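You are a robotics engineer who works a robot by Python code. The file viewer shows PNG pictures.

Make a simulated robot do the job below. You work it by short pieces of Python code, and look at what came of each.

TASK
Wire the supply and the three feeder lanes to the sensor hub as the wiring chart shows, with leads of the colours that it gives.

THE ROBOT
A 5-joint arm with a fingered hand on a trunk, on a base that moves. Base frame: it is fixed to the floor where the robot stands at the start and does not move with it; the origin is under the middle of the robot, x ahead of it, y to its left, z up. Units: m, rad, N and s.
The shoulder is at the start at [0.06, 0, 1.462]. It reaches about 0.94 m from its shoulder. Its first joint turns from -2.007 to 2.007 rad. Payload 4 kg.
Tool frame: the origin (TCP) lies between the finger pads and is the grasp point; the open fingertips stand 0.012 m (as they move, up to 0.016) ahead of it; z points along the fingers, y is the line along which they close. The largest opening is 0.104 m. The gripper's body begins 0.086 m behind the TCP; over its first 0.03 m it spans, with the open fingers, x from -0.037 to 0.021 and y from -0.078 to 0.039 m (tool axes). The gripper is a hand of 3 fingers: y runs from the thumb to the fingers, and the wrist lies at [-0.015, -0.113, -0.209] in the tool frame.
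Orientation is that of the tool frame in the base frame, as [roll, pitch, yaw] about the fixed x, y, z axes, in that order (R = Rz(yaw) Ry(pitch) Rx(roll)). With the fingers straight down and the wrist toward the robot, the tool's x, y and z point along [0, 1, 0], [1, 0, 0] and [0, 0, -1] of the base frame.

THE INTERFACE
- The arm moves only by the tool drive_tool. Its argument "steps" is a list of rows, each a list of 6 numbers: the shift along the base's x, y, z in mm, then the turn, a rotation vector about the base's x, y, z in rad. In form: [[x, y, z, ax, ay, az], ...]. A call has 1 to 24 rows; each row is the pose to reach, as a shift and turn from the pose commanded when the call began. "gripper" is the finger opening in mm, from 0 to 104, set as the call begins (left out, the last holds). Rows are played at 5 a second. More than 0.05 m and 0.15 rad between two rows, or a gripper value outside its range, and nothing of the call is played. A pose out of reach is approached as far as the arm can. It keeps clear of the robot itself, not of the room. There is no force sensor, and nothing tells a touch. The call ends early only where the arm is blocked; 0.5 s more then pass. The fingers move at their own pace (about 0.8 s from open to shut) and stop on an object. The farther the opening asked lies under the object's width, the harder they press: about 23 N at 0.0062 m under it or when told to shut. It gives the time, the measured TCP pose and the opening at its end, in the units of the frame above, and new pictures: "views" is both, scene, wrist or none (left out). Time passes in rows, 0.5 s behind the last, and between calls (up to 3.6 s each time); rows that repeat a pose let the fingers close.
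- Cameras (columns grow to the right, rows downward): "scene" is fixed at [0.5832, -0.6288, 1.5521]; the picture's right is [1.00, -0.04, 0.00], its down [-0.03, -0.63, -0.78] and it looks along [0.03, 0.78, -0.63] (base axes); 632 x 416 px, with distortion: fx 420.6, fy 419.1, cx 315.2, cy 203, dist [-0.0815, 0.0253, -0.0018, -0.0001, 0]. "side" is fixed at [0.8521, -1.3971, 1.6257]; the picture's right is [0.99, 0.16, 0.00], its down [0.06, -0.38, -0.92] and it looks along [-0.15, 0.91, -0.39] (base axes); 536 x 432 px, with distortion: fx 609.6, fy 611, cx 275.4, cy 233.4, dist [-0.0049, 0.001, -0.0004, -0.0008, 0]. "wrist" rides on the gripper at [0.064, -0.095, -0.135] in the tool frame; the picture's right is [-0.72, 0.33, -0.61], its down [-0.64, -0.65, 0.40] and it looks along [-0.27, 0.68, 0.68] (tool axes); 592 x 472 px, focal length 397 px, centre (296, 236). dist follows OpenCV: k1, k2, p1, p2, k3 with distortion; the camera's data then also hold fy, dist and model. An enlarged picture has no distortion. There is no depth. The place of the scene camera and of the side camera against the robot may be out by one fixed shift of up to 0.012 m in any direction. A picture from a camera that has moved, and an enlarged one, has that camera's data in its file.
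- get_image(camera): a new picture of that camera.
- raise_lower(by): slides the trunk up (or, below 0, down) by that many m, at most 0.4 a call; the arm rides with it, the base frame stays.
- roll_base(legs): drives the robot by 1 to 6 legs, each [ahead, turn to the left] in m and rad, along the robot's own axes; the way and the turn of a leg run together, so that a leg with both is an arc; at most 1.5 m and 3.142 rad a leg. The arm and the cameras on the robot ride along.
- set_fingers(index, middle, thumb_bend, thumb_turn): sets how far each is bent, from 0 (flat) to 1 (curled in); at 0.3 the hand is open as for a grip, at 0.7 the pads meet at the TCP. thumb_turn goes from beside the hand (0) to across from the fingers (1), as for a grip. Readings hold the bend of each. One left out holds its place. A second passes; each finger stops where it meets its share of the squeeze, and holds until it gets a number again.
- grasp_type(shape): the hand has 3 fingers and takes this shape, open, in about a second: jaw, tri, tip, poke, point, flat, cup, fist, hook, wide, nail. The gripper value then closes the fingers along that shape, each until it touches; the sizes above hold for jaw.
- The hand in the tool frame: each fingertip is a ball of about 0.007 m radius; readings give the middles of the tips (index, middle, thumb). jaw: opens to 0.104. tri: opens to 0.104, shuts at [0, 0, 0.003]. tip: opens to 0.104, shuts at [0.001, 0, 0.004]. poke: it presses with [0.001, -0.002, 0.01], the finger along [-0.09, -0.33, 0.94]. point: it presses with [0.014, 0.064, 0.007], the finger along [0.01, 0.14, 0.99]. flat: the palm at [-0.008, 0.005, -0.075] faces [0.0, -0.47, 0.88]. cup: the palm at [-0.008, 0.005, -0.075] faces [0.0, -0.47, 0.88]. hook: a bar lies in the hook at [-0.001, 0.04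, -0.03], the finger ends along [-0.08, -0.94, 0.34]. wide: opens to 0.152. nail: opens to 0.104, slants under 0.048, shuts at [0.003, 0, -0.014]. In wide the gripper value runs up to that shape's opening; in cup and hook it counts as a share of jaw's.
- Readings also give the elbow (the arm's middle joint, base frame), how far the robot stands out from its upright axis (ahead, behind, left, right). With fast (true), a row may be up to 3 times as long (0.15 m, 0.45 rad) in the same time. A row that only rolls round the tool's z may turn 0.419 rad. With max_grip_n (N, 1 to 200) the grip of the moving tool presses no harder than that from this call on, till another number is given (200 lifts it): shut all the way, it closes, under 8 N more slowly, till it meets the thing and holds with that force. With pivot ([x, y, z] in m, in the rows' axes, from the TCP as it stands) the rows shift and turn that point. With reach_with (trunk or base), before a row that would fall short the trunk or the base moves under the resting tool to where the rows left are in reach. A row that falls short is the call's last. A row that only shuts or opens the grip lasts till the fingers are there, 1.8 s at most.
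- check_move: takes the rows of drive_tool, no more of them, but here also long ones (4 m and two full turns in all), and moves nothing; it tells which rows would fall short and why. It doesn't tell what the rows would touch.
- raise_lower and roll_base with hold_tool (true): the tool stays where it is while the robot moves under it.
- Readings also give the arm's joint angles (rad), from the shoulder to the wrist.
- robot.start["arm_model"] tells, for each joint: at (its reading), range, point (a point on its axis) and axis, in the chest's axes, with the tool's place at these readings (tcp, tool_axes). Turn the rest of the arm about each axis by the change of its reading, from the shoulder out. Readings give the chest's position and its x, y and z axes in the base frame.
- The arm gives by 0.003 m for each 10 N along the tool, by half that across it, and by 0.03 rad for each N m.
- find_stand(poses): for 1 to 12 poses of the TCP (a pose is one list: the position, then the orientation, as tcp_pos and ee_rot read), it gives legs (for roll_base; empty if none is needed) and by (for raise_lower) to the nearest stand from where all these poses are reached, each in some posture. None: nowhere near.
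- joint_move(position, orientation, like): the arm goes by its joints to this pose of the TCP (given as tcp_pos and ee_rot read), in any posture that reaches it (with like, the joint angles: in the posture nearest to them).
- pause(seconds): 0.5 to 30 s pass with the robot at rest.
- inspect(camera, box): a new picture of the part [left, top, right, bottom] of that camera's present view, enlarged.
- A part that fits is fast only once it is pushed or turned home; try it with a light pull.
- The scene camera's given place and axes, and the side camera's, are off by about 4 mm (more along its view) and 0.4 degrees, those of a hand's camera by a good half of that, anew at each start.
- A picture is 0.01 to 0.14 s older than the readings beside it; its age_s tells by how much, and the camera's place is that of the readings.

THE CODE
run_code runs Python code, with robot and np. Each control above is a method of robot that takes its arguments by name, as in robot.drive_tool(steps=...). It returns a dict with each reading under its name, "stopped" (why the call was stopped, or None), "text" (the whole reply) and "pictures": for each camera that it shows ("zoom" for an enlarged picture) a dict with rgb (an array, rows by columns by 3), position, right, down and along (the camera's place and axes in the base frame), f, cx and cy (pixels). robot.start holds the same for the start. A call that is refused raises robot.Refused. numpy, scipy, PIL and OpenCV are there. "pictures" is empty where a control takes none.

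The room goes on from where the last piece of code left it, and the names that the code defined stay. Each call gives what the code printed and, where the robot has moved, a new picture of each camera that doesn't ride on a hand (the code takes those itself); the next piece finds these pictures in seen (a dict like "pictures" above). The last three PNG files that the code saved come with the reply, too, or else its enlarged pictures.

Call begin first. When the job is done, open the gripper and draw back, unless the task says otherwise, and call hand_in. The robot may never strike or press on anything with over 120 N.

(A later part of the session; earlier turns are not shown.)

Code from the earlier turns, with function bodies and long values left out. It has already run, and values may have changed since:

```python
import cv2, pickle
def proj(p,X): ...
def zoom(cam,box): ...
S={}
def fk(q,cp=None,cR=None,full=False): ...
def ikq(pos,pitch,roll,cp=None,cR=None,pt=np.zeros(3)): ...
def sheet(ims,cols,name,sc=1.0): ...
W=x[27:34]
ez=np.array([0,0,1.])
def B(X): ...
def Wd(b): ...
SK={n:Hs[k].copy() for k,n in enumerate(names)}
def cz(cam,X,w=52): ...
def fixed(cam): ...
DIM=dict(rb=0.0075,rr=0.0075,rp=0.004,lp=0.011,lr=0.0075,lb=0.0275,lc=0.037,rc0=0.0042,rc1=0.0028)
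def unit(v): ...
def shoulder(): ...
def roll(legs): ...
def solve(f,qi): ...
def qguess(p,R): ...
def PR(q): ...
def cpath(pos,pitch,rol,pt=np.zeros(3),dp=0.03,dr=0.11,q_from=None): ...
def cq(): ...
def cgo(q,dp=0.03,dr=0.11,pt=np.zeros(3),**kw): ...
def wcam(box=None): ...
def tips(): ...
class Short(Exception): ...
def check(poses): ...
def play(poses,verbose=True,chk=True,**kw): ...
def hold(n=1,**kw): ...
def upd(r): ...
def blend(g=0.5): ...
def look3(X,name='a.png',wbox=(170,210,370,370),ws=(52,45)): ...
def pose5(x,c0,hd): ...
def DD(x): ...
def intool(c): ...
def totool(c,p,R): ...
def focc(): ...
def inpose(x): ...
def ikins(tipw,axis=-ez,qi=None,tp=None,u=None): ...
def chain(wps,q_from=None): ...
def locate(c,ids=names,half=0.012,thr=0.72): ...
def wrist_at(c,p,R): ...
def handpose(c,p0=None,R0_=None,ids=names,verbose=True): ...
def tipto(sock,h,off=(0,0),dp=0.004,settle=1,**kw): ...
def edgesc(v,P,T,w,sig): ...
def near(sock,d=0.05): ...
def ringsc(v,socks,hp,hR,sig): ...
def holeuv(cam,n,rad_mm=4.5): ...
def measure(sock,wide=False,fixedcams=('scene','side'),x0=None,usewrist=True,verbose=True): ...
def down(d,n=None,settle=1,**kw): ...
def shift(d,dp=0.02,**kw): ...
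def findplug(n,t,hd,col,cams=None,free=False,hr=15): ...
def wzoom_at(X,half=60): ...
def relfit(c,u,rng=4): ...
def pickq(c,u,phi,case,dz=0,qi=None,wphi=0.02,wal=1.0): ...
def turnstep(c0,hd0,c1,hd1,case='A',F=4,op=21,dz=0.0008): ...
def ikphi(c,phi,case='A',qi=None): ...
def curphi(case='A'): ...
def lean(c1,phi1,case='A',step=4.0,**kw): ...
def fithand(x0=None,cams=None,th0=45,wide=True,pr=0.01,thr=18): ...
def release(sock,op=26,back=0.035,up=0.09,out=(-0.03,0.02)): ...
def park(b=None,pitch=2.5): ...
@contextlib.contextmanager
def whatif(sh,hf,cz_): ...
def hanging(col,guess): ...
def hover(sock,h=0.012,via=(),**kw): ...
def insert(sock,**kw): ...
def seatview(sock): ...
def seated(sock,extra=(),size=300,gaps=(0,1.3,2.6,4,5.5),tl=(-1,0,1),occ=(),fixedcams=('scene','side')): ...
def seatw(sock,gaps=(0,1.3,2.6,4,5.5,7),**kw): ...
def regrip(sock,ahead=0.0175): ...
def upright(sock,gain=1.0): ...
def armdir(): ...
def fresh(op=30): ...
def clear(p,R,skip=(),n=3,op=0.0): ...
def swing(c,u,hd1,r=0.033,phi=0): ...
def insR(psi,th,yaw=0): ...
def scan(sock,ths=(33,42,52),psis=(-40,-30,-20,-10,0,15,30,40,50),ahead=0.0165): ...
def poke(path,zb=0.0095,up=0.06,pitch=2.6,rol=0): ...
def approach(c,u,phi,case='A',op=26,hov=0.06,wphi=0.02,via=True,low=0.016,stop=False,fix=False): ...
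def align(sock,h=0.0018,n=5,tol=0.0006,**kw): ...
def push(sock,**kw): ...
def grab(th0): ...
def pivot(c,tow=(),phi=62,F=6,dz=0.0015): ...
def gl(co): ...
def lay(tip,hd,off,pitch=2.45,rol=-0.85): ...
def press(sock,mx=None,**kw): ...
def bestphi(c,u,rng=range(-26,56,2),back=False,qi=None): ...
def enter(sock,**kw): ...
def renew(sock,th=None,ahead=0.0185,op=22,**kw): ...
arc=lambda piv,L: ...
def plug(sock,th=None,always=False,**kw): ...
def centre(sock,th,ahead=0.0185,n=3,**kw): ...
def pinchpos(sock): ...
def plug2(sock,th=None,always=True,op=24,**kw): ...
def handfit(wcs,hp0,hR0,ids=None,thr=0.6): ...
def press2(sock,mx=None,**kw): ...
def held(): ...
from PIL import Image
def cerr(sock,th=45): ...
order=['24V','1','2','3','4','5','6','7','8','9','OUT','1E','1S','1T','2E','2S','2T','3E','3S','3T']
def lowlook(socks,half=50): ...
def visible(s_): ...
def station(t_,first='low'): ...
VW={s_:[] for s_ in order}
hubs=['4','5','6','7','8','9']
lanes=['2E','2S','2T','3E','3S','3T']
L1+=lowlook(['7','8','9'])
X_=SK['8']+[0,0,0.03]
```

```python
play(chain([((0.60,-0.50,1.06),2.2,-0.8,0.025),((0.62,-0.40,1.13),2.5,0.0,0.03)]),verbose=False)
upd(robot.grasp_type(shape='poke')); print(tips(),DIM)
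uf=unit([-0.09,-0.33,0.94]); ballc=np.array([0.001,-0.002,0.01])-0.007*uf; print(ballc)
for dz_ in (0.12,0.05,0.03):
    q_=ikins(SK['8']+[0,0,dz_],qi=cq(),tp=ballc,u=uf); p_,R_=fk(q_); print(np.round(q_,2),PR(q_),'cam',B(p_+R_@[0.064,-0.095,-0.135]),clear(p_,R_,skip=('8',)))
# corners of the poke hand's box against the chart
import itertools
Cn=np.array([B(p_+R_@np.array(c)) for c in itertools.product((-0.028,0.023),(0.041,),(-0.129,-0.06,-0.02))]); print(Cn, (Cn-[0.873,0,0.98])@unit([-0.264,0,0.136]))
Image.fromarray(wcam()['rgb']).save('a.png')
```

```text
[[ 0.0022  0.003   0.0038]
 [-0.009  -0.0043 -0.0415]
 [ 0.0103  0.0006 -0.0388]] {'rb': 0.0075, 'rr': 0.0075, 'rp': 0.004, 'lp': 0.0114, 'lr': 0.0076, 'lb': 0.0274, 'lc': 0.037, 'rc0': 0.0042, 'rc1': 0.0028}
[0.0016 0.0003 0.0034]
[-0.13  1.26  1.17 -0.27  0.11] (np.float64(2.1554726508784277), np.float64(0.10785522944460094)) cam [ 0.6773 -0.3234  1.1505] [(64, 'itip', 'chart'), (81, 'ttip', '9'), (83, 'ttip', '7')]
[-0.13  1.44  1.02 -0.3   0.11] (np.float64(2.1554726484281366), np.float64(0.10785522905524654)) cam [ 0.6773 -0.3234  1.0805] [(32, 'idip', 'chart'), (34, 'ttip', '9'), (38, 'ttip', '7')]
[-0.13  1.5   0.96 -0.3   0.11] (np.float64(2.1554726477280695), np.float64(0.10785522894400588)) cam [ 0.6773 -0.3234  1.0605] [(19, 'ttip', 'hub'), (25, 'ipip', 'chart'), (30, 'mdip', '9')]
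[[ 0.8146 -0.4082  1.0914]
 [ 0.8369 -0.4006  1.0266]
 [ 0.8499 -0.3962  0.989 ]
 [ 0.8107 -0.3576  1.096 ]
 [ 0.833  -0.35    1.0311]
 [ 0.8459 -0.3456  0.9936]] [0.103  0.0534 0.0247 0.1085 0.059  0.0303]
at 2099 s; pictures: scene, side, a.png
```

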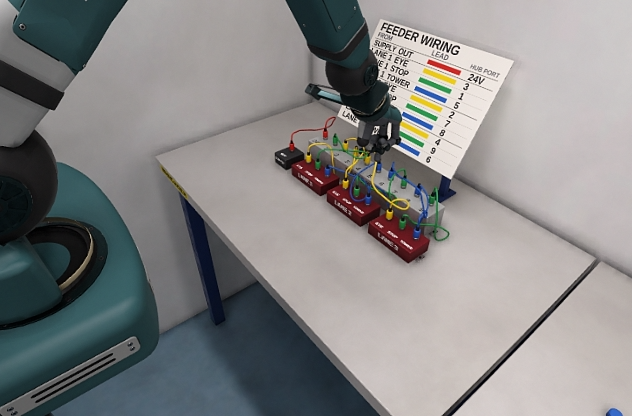

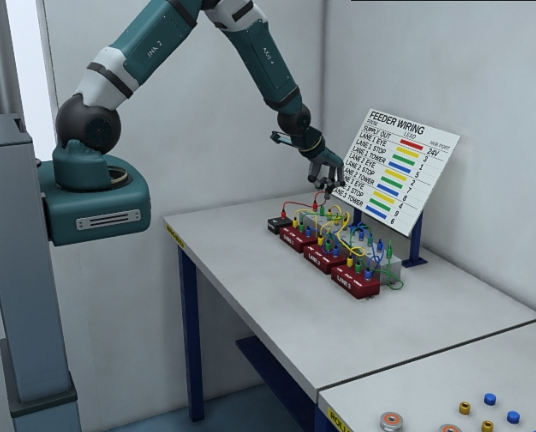

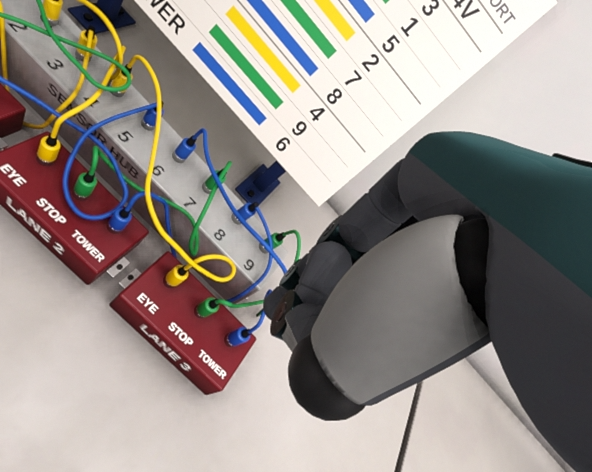

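```python
S['bias']=Wd([0.001,0.002,0.001])
top8=SK['8']+Wd([0.0003,-0.0015,0.0375])
q_=ikins(top8+[0,0,0.075]-S['bias'],qi=cq(),tp=ballc,u=uf); cgo(q_,dp=0.025,verbose=False); blend()
q_=ikins(top8+[0,0,0.015]-S['bias'],qi=cq(),tp=ballc,u=uf); cgo(q_,dp=0.01,pt=ballc,verbose=False); hold(2)
def pokeview(z=8):
    hp=S['pc']+S['bias']; bc=hp+S['Rc']@ballc; o=[]
    X=SK['8']+[0,0,0.035]
    for c in [cz('scene',X),cz('side',X),wrist_at(wzoom_at(X,70),hp,S['Rc'])]:
        u0=proj(c,X); k=c['f']/((X-c['position'])@c['along'])/1000; s=z/k; M=np.array([[s,0,240-s*u0[0]],[0,s,240-s*u0[1]]])
        I=cv2.warpAffine(c['rgb'],M,(480,480),flags=cv2.INTER_CUBIC); I=np.clip(255*(I/255.)**0.75,0,255).astype(np.uint8)
        P_=lambda Y:tuple(int(round(v)) for v in M@np.r_[proj(c,Y),1])
        cv2.circle(I,P_(bc),int(7*z),(255,0,255),1,cv2.LINE_AA); cv2.circle(I,P_(bc),2,(255,0,255),-1); cv2.circle(I,P_(top8),2,(0,255,255),-1); cv2.line(I,P_(top8),P_(top8+0.015*ez),(0,255,255),1); o.append(I)
    return o
print(tips()[0]); sheet(pokeview(),3,'a.png')
```

```text
[0.002  0.     0.0023]
at 2103 s; pictures: scene, side, a.png
```

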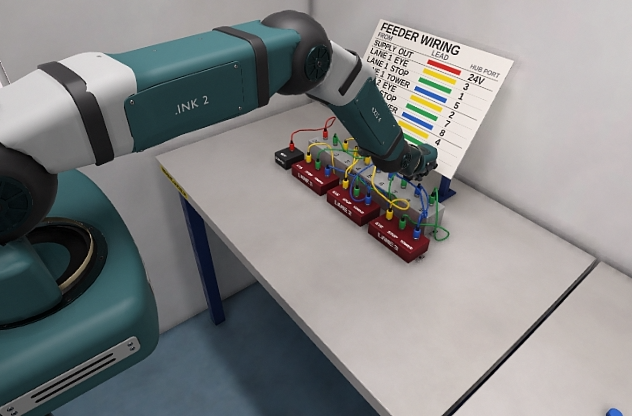

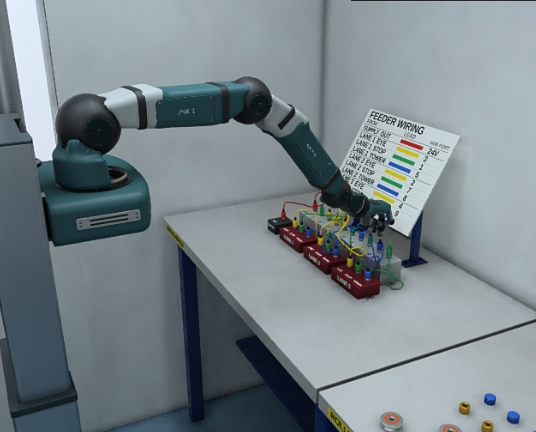

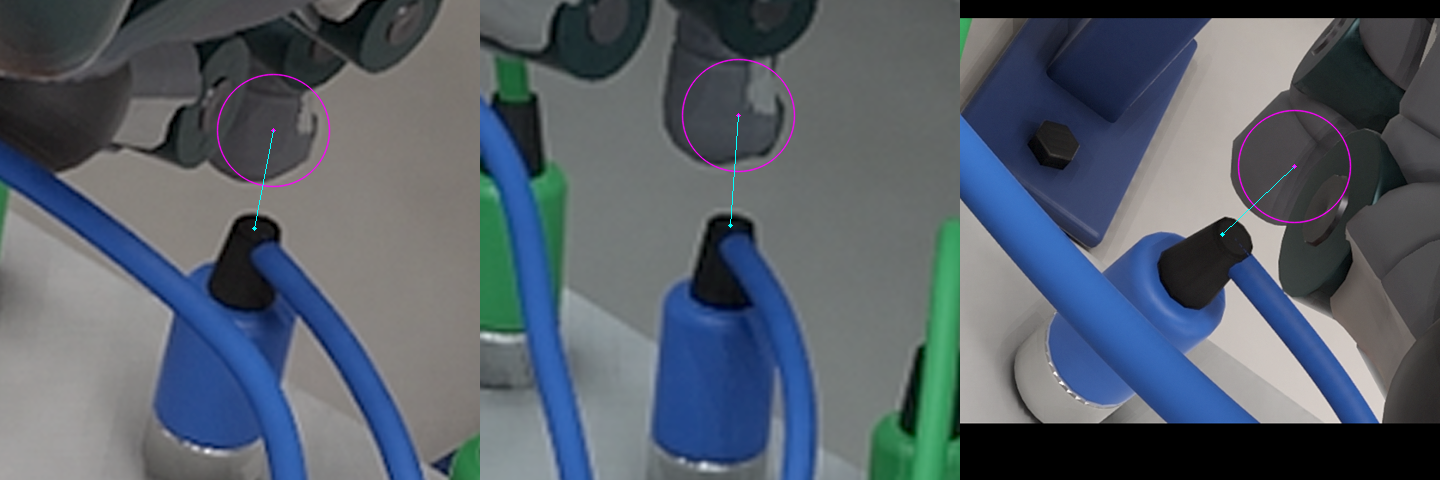

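```python
hp=S['pc']+S['bias']; X=SK['8']+[0,0,0.04]; A_=[];b_=[]
for c,(du,dv) in zip([fixed('scene'),fixed('side'),wrist_at(wcam(),hp,S['Rc'])],[(-14,-3),(-17,-2),(-22,0)]):
    k=c['f']/((X-c['position'])@c['along'])/1000
    J=np.array([(proj(c,X+1e-3*Wd(e))-proj(c,X))/k for e in np.eye(3)]).T; A_+=list(J); b_+=[du/8,dv/8]
A_=np.array(A_);b_=np.array(b_); d_=np.linalg.lstsq(A_,b_,rcond=None)[0]; print(d_,A_@d_-b_)
S['bias']=S['bias']+Wd(d_)*1e-3
q_=ikins(top8+[0,0,0.0095]-S['bias'],qi=cq(),tp=ballc,u=uf); cgo(q_,dp=0.003,pt=ballc,verbose=False); hold(2)
sheet(pokeview(),3,'a.png')
```

```text
[-0.8101  2.1743 -0.674 ] [-0.5355  0.2128  0.1443  0.2472  0.4552 -0.3765]
at 2104 s; pictures: scene, side, a.png
```

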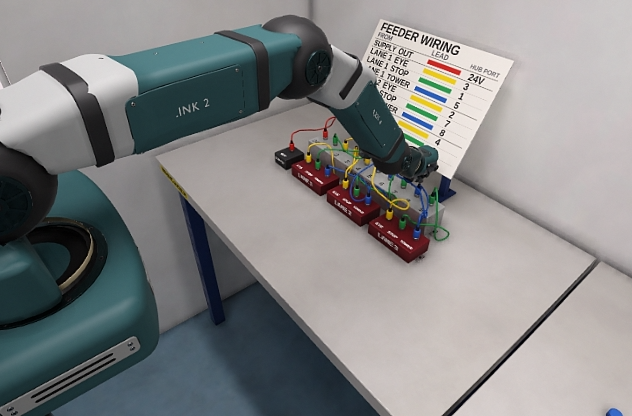

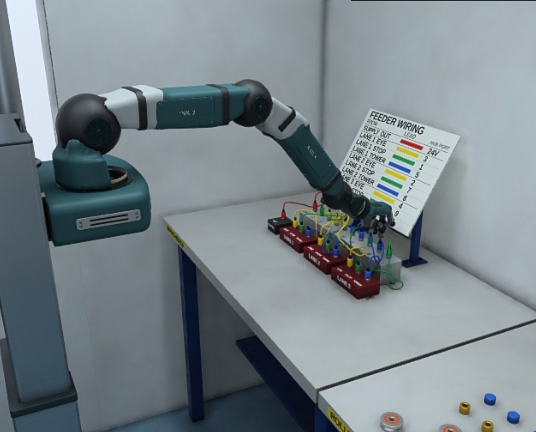

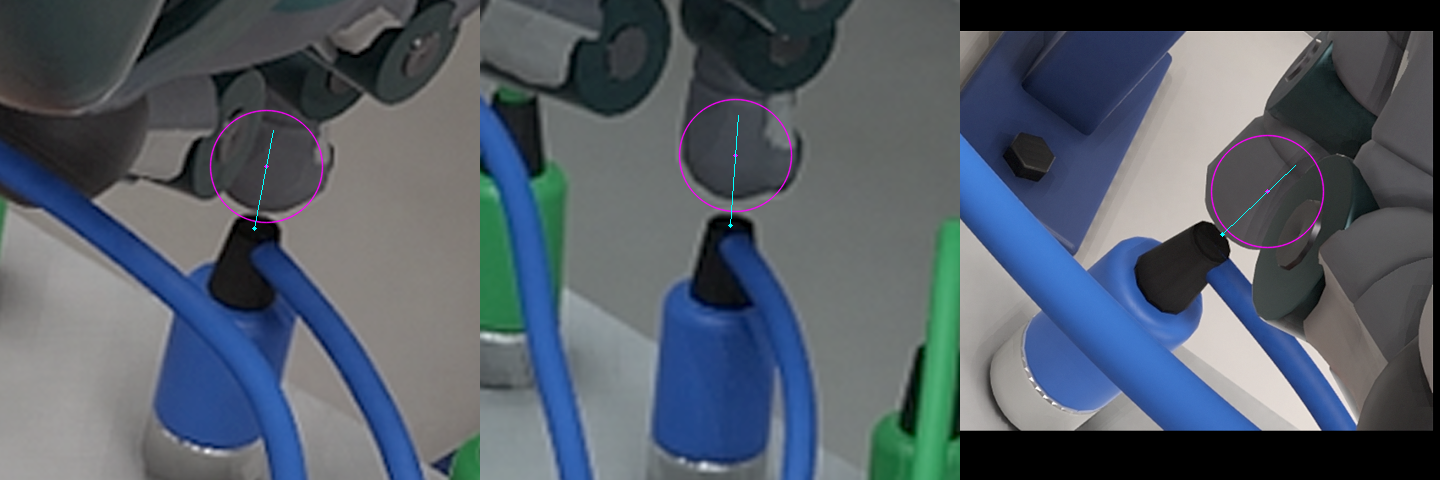

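```python
shift(Wd([-0.0005,0.0011,-0.0035]),dp=0.002,verbose=False); hold(1)
ims=pokeview(6); print('lag',B(S['p']-S['pc'])*1000,tips()[0])
shift(-0.003*ez-0.0003*armdir(),dp=0.0015,verbose=False); hold(1)
ims+=pokeview(6); print('lag',B(S['p']-S['pc'])*1000,tips()[0])
sheet(ims,3,'a.png')
```

```text
lag [-0.19    0.3228 -0.9449] [0.002  0.     0.0023]
lag [-1.0414  0.8206  1.0551] [ 0.002  -0.0002  0.0035]
at 2107 s; pictures: scene, side, a.png
```

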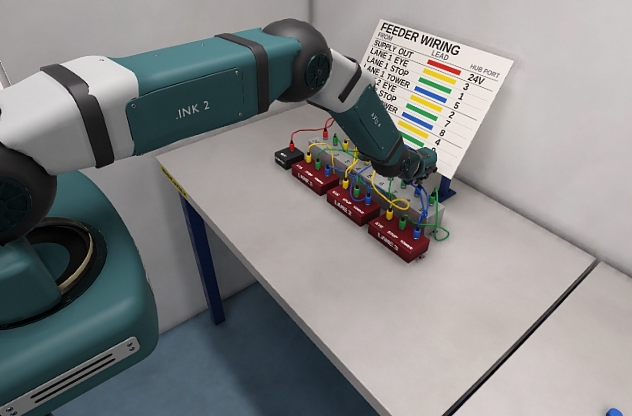

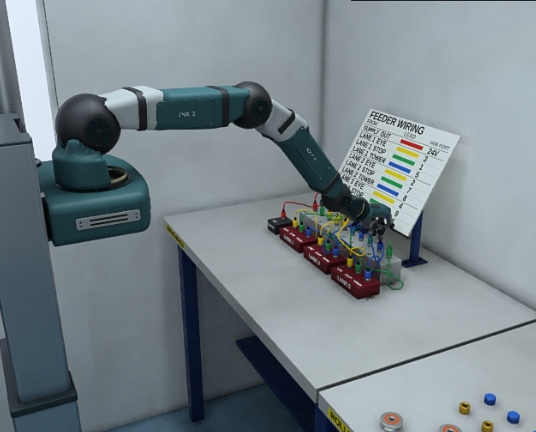

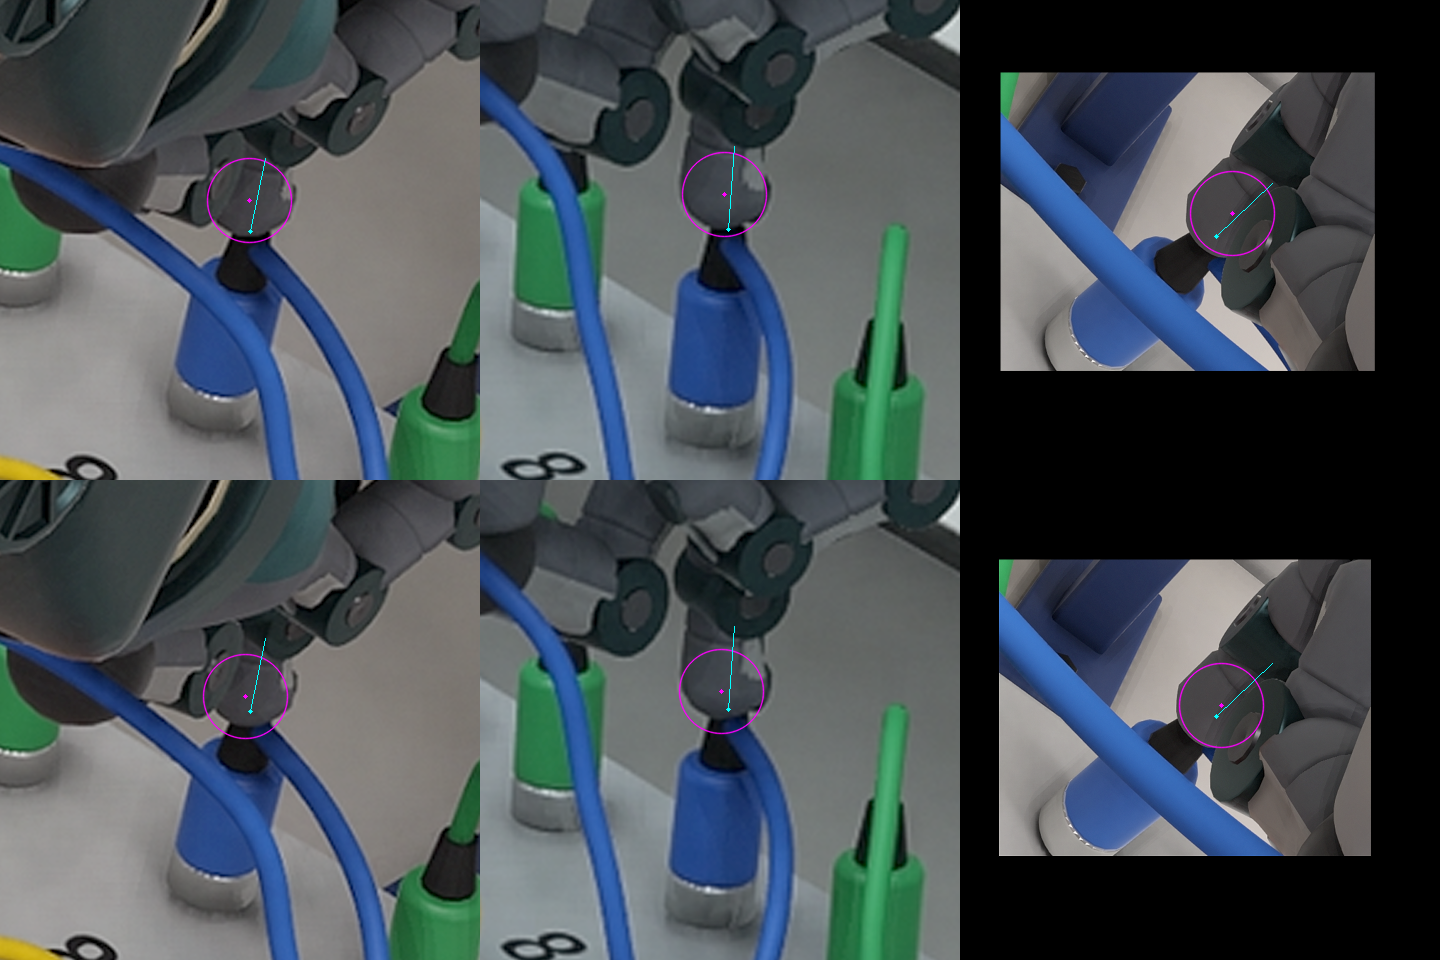

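```python
def g8():
    return seated('8',gaps=(0,1.3),tl=(-1,0,1),occ=[(S['pc']+S['bias']+S['Rc']@ballc+0.004*ez,0.009)])
im=g8()
shift(-0.004*ez+Wd([-0.0003,0.0012,0]),dp=0.0015,verbose=False); hold(2)
ims=pokeview(6); print('lag',B(S['p']-S['pc'])*1000,tips()[0]); im+=g8()
sheet(ims,3,'a.png'); sheet(im,4,'b.png')
```

```text
8 collar gap mm 0.64 tilt -0.7 3.0 off -0.0 -0.2 score 0.31
lag [-0.4131  0.2469  4.8551] [ 0.0028 -0.0017  0.0022]
8 collar gap mm 0.47 tilt 1.8 3.1 off -0.1 -0.1 score 0.30
at 2108 s; pictures: scene, side, a.png, b.png
```

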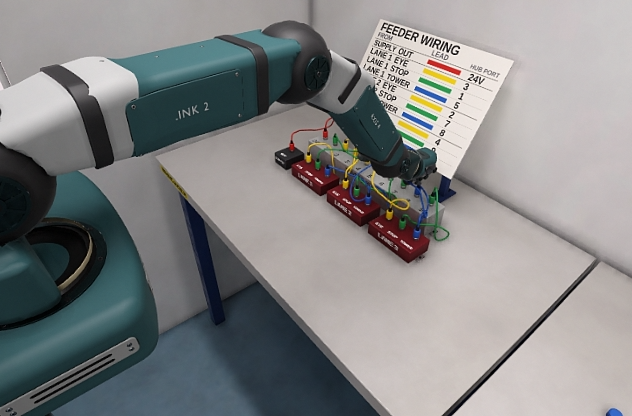

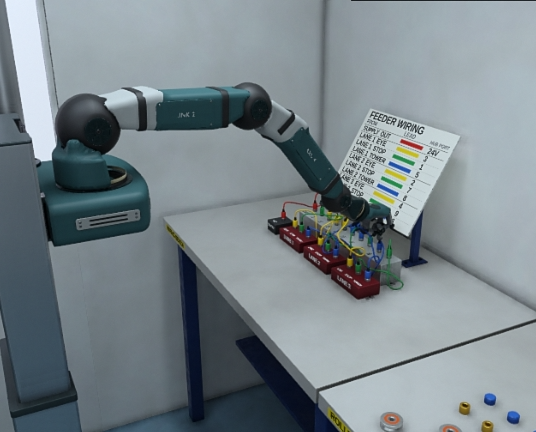

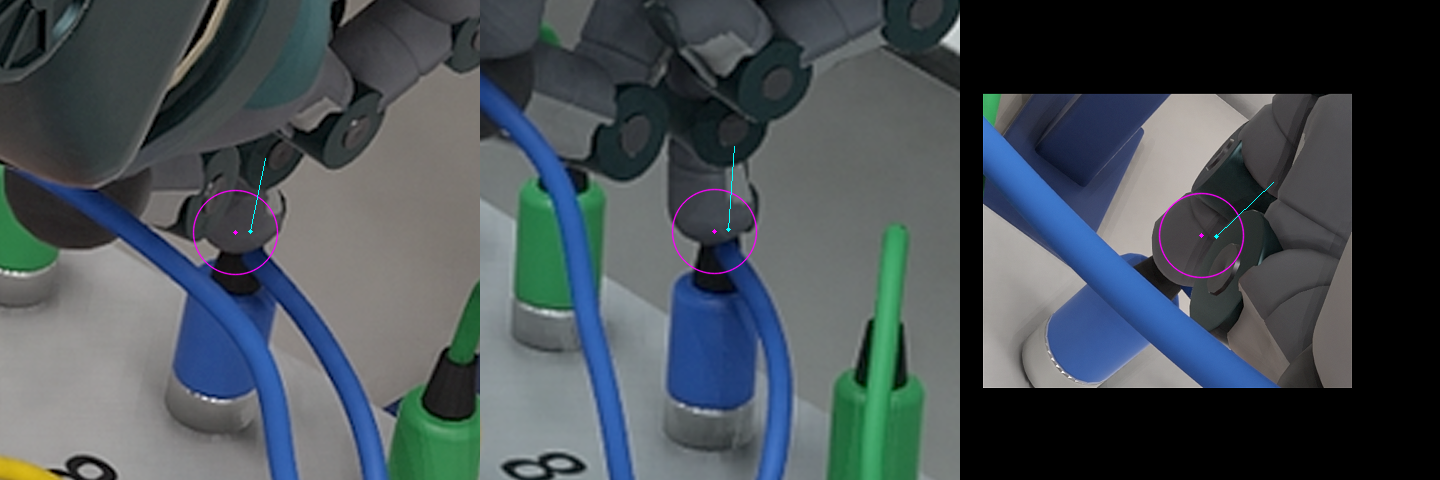

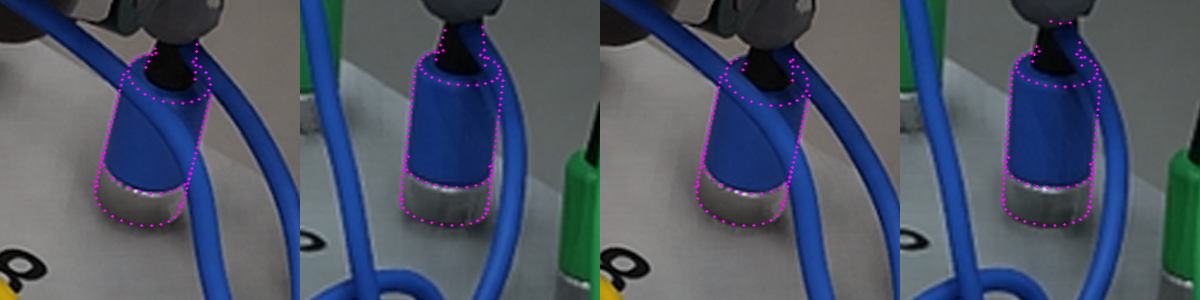

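```python
shift(0.008*ez,dp=0.003,verbose=False); shift(0.02*ez,dp=0.01,verbose=False); hold(1)
im=seated('8',gaps=(0,1.3))
shift(Wd([-0.03,0,0.07]),dp=0.02,verbose=False)
play(chain([((0.62,-0.42,1.12),2.3,-0.3,0.03),((0.60,-0.50,1.04),2.1,-1.0,0.025)]),verbose=False)
fresh(24)
play(chain([((0.615,-0.49,0.93),2.0,-1.0,0.02)]),verbose=False); hold(1)
L1=lowlook(['7','8','9'])
sheet(L1,3,'a.png',1.5)
```

```text
8 collar gap mm 0.25 tilt 0.9 1.0 off -0.1 -0.1 score 0.36
at 2120 s; pictures: scene, side, a.png
```

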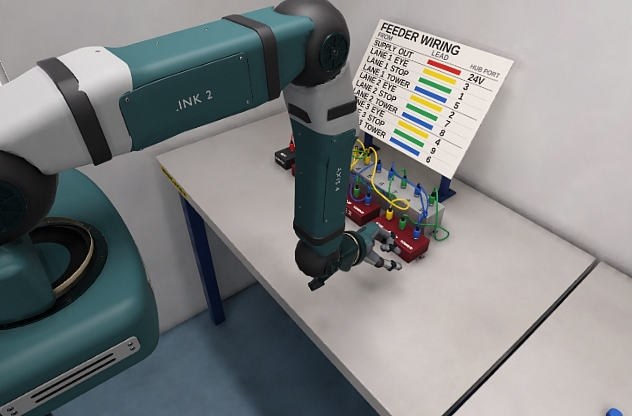

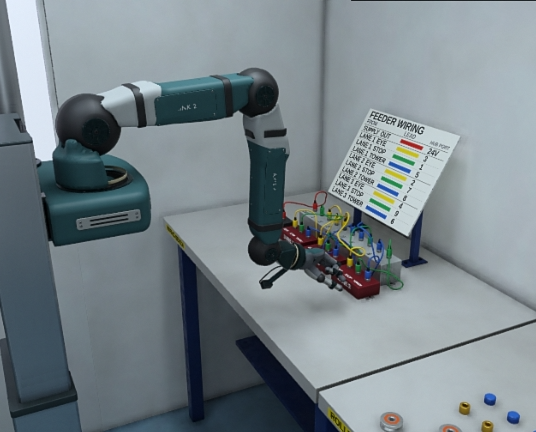

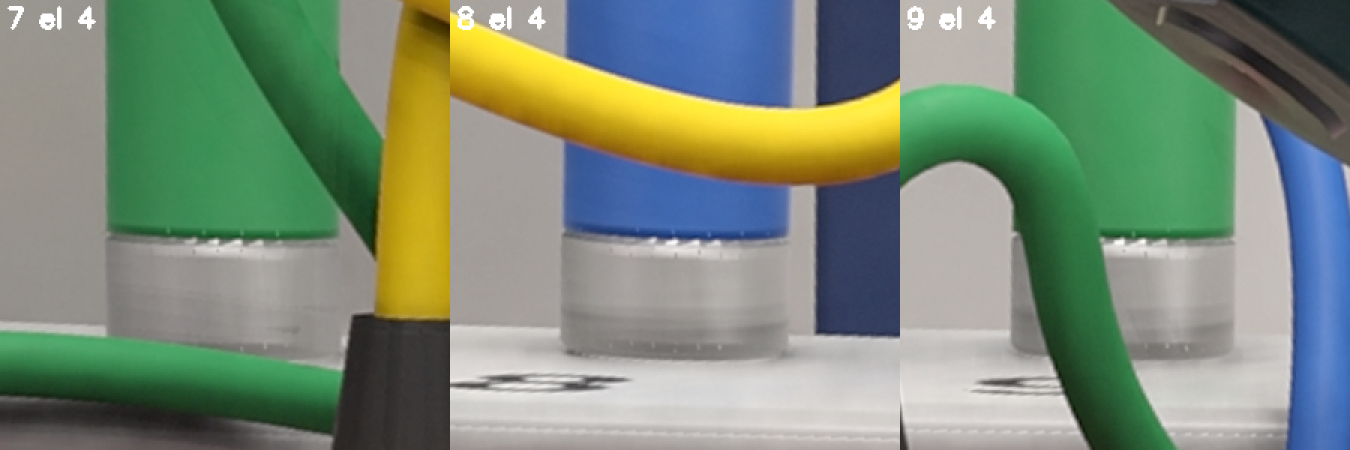

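```python
L1=[]
for t_,z_ in ((-0.40,0.945),(-0.34,0.95),(-0.32,0.935)):
    play(chain([((0.615,t_,z_),2.0,-1.0,0.02)]),verbose=False); hold(1)
    L1+=lowlook(['4','6'] if t_<-0.35 else ['3','4'])
sheet(L1,6,'a.png')
ov=[]
play(chain([((0.60,-0.30,1.08),2.3,-0.4,0.025),((0.68,-0.26,1.17),2.5,0.0,0.025)]),verbose=False); hold(1)
c_=wcam((0,0,400,320)); ov.append(cv2.resize(c_['rgb'],None,fx=1.5,fy=1.5,interpolation=cv2.INTER_CUBIC))
play(chain([((0.70,-0.45,1.15),2.5,0.0,0.025)]),verbose=False); hold(1)
c_=wcam((0,20,400,340)); ov.append(cv2.resize(c_['rgb'],None,fx=1.5,fy=1.5,interpolation=cv2.INTER_CUBIC))
Image.fromarray(ov[0]).save('b.png'); Image.fromarray(ov[1]).save('c.png')
```

```text
at 2130 s; pictures: scene, side, a.png, b.png, c.png
```

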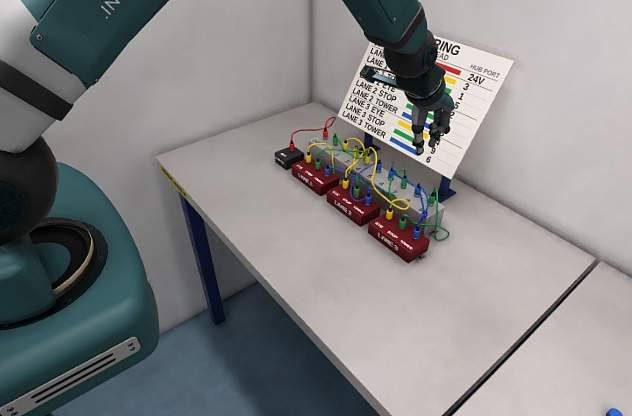

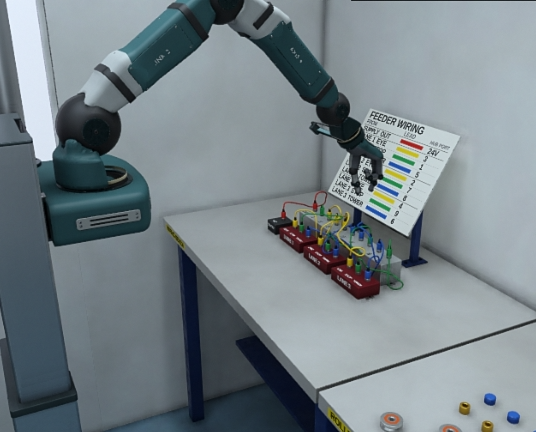

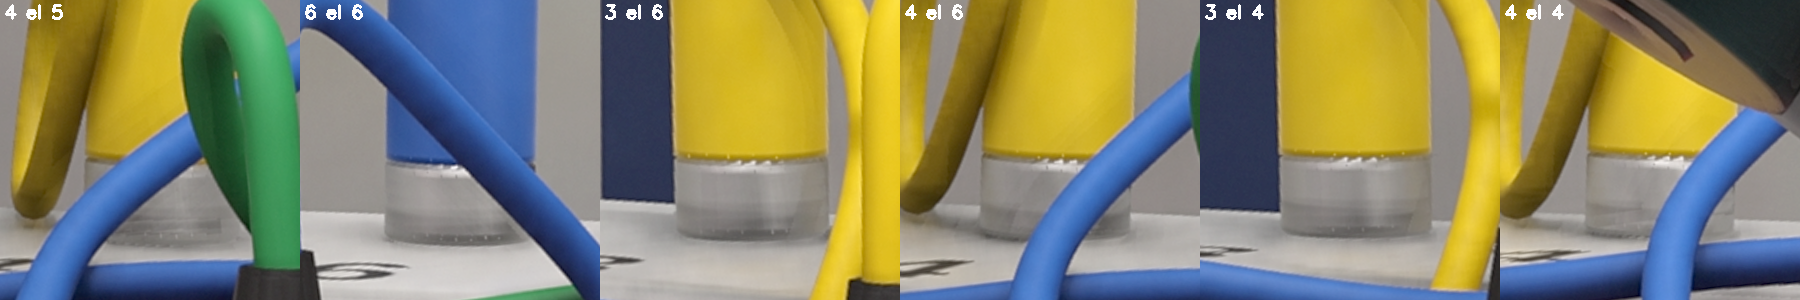

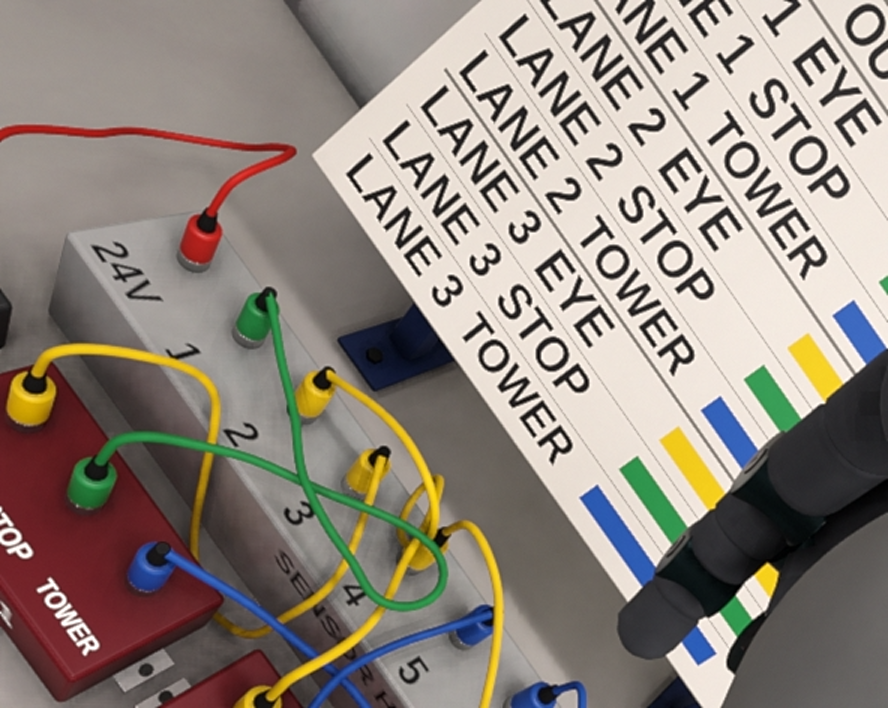

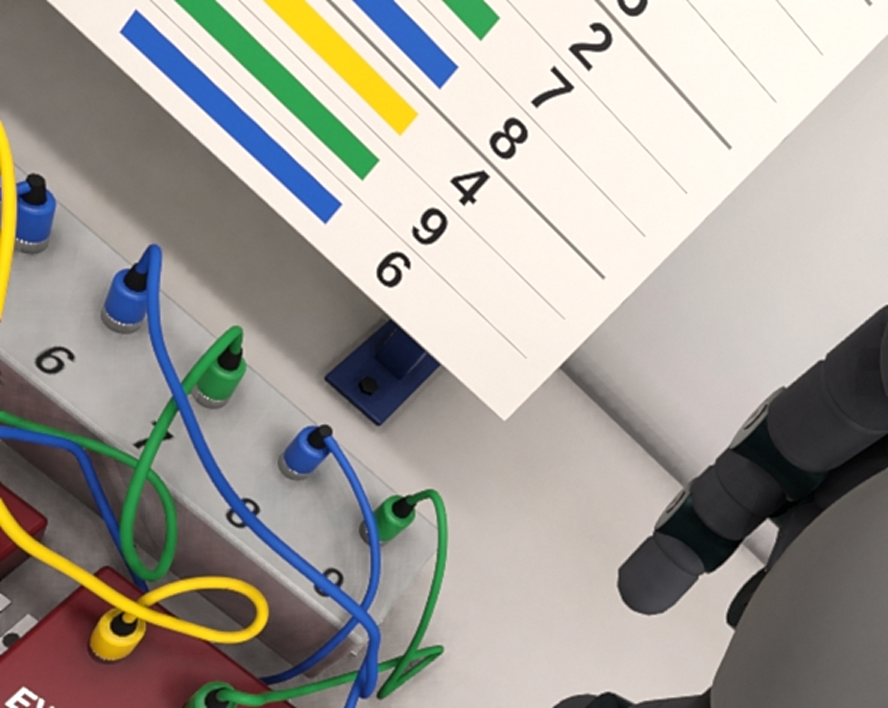

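```python
play(chain([((0.58,-0.36,1.18),2.5,0.0,0.03),((0.44,-0.16,1.20),2.5,0.0,0.03)]),verbose=False)
upd(robot.grasp_type(shape='jaw')); hold(3,gripper=100)
upd(robot.pause(seconds=5)); print(S['gap'],B(S['p']))
for s_ in order: seated(s_,gaps=(0,1.3,4),size=100)
c_=zoom('scene',[255,5,530,275]); Image.fromarray(cv2.resize(c_['rgb'],None,fx=2.2,fy=2.2,interpolation=cv2.INTER_CUBIC)).save('a.png')
```

```text
0.0958 [ 0.4408 -0.1584  1.1995]
24V collar gap mm 0.66 tilt 4.2 3.0 off -0.2 0.1 score 0.49
1 collar gap mm -0.59 tilt -1.2 -2.8 off -0.1 0.0 score 0.43
2 collar gap mm -0.54 tilt -2.6 -4.1 off 0.0 -0.1 score 0.34
3 collar gap mm 0.29 tilt 0.5 -1.2 off -0.1 0.0 score 0.34
4 collar gap mm -0.64 tilt -4.6 -2.9 off 0.0 -0.1 score 0.35
5 collar gap mm 0.16 tilt 1.5 0.4 off -0.0 0.2 score 0.40
6 collar gap mm 0.09 tilt 0.8 1.5 off 0.1 0.1 score 0.38
7 collar gap mm -0.37 tilt -1.8 -1.6 off -0.1 -0.1 score 0.41
8 collar gap mm 0.15 tilt 0.8 0.9 off -0.1 -0.1 score 0.37
9 collar gap mm 0.08 tilt -0.5 0.6 off 0.0 -0.0 score 0.42
OUT collar gap mm -0.09 tilt -1.7 -2.7 off 0.0 -0.1 score 0.45
1E collar gap mm 1.34 tilt 2.5 3.7 off 0.1 -0.0 score 0.46
1S collar gap mm 0.27 tilt -1.0 -2.0 off -0.1 -0.1 score 0.38
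1T collar gap mm 0.23 tilt -0.9 -1.8 off -0.1 0.0 score 0.37
2E collar gap mm 1.03 tilt 1.7 2.2 off 0.1 0.2 score 0.43
2S collar gap mm 0.77 tilt 0.9 1.7 off 0.1 0.3 score 0.38
2T collar gap mm 0.61 tilt 1.0 1.4 off 0.1 0.2 score 0.39
3E collar gap mm 0.63 tilt 1.5 1.0 off 0.1 0.2 score 0.47
3S collar gap mm 1.04 tilt 4.5 0.9 off -0.1 0.3 score 0.39
3T collar gap mm 0.49 tilt 1.3 1.2 off 0.2 0.1 score 0.43
at 2140 s; pictures: scene, side, a.png
```

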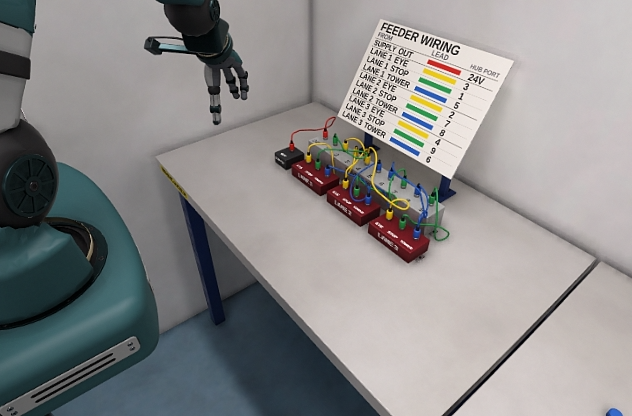

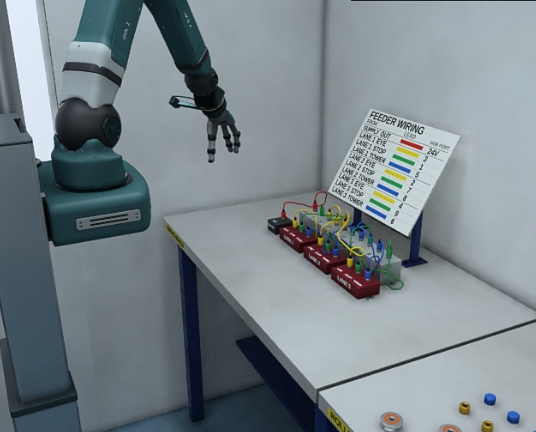

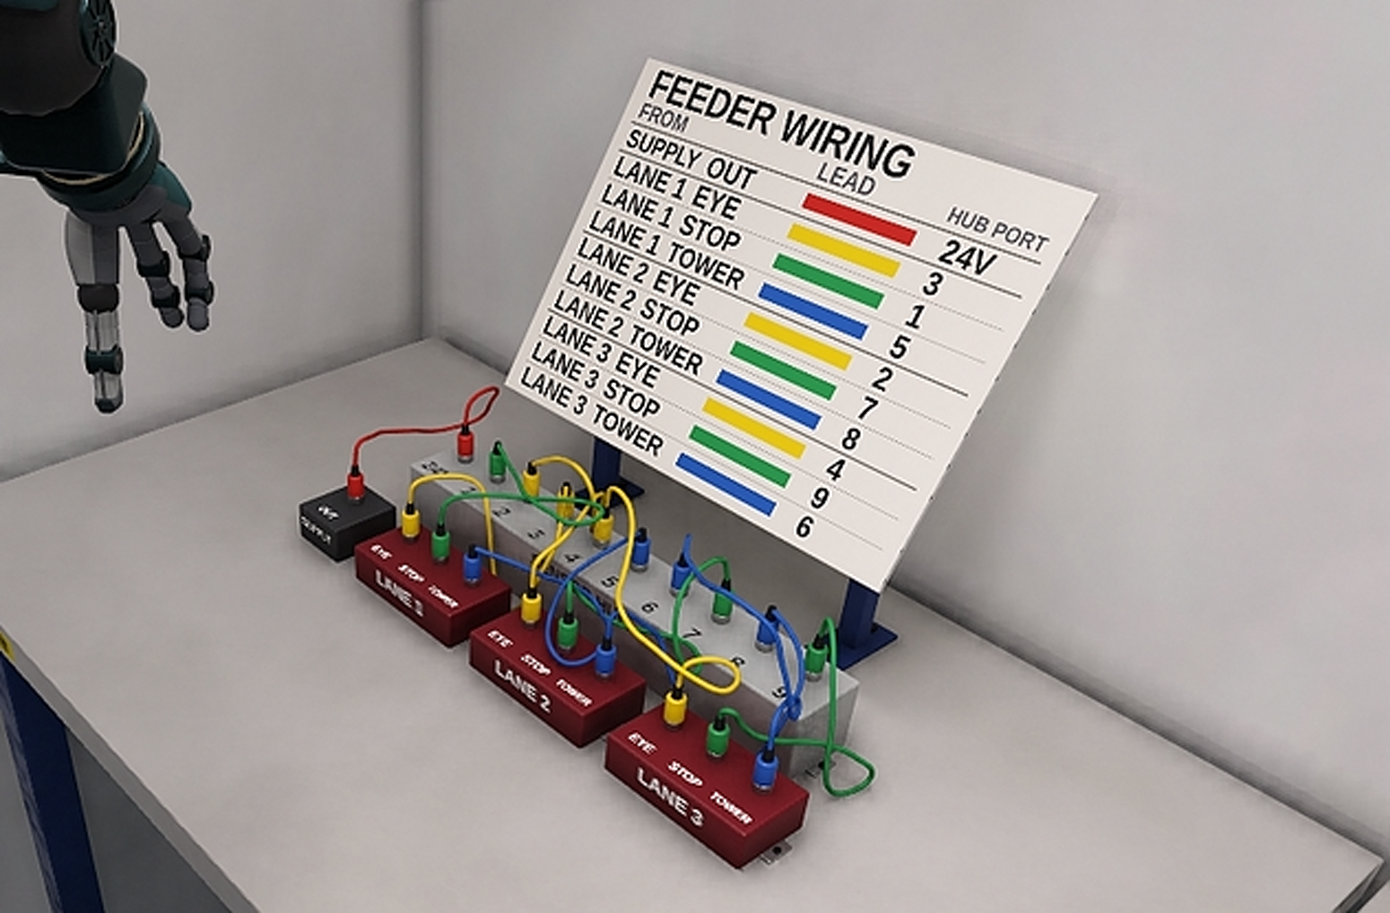

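Request:
hand_in()

```text
Handed in.
```

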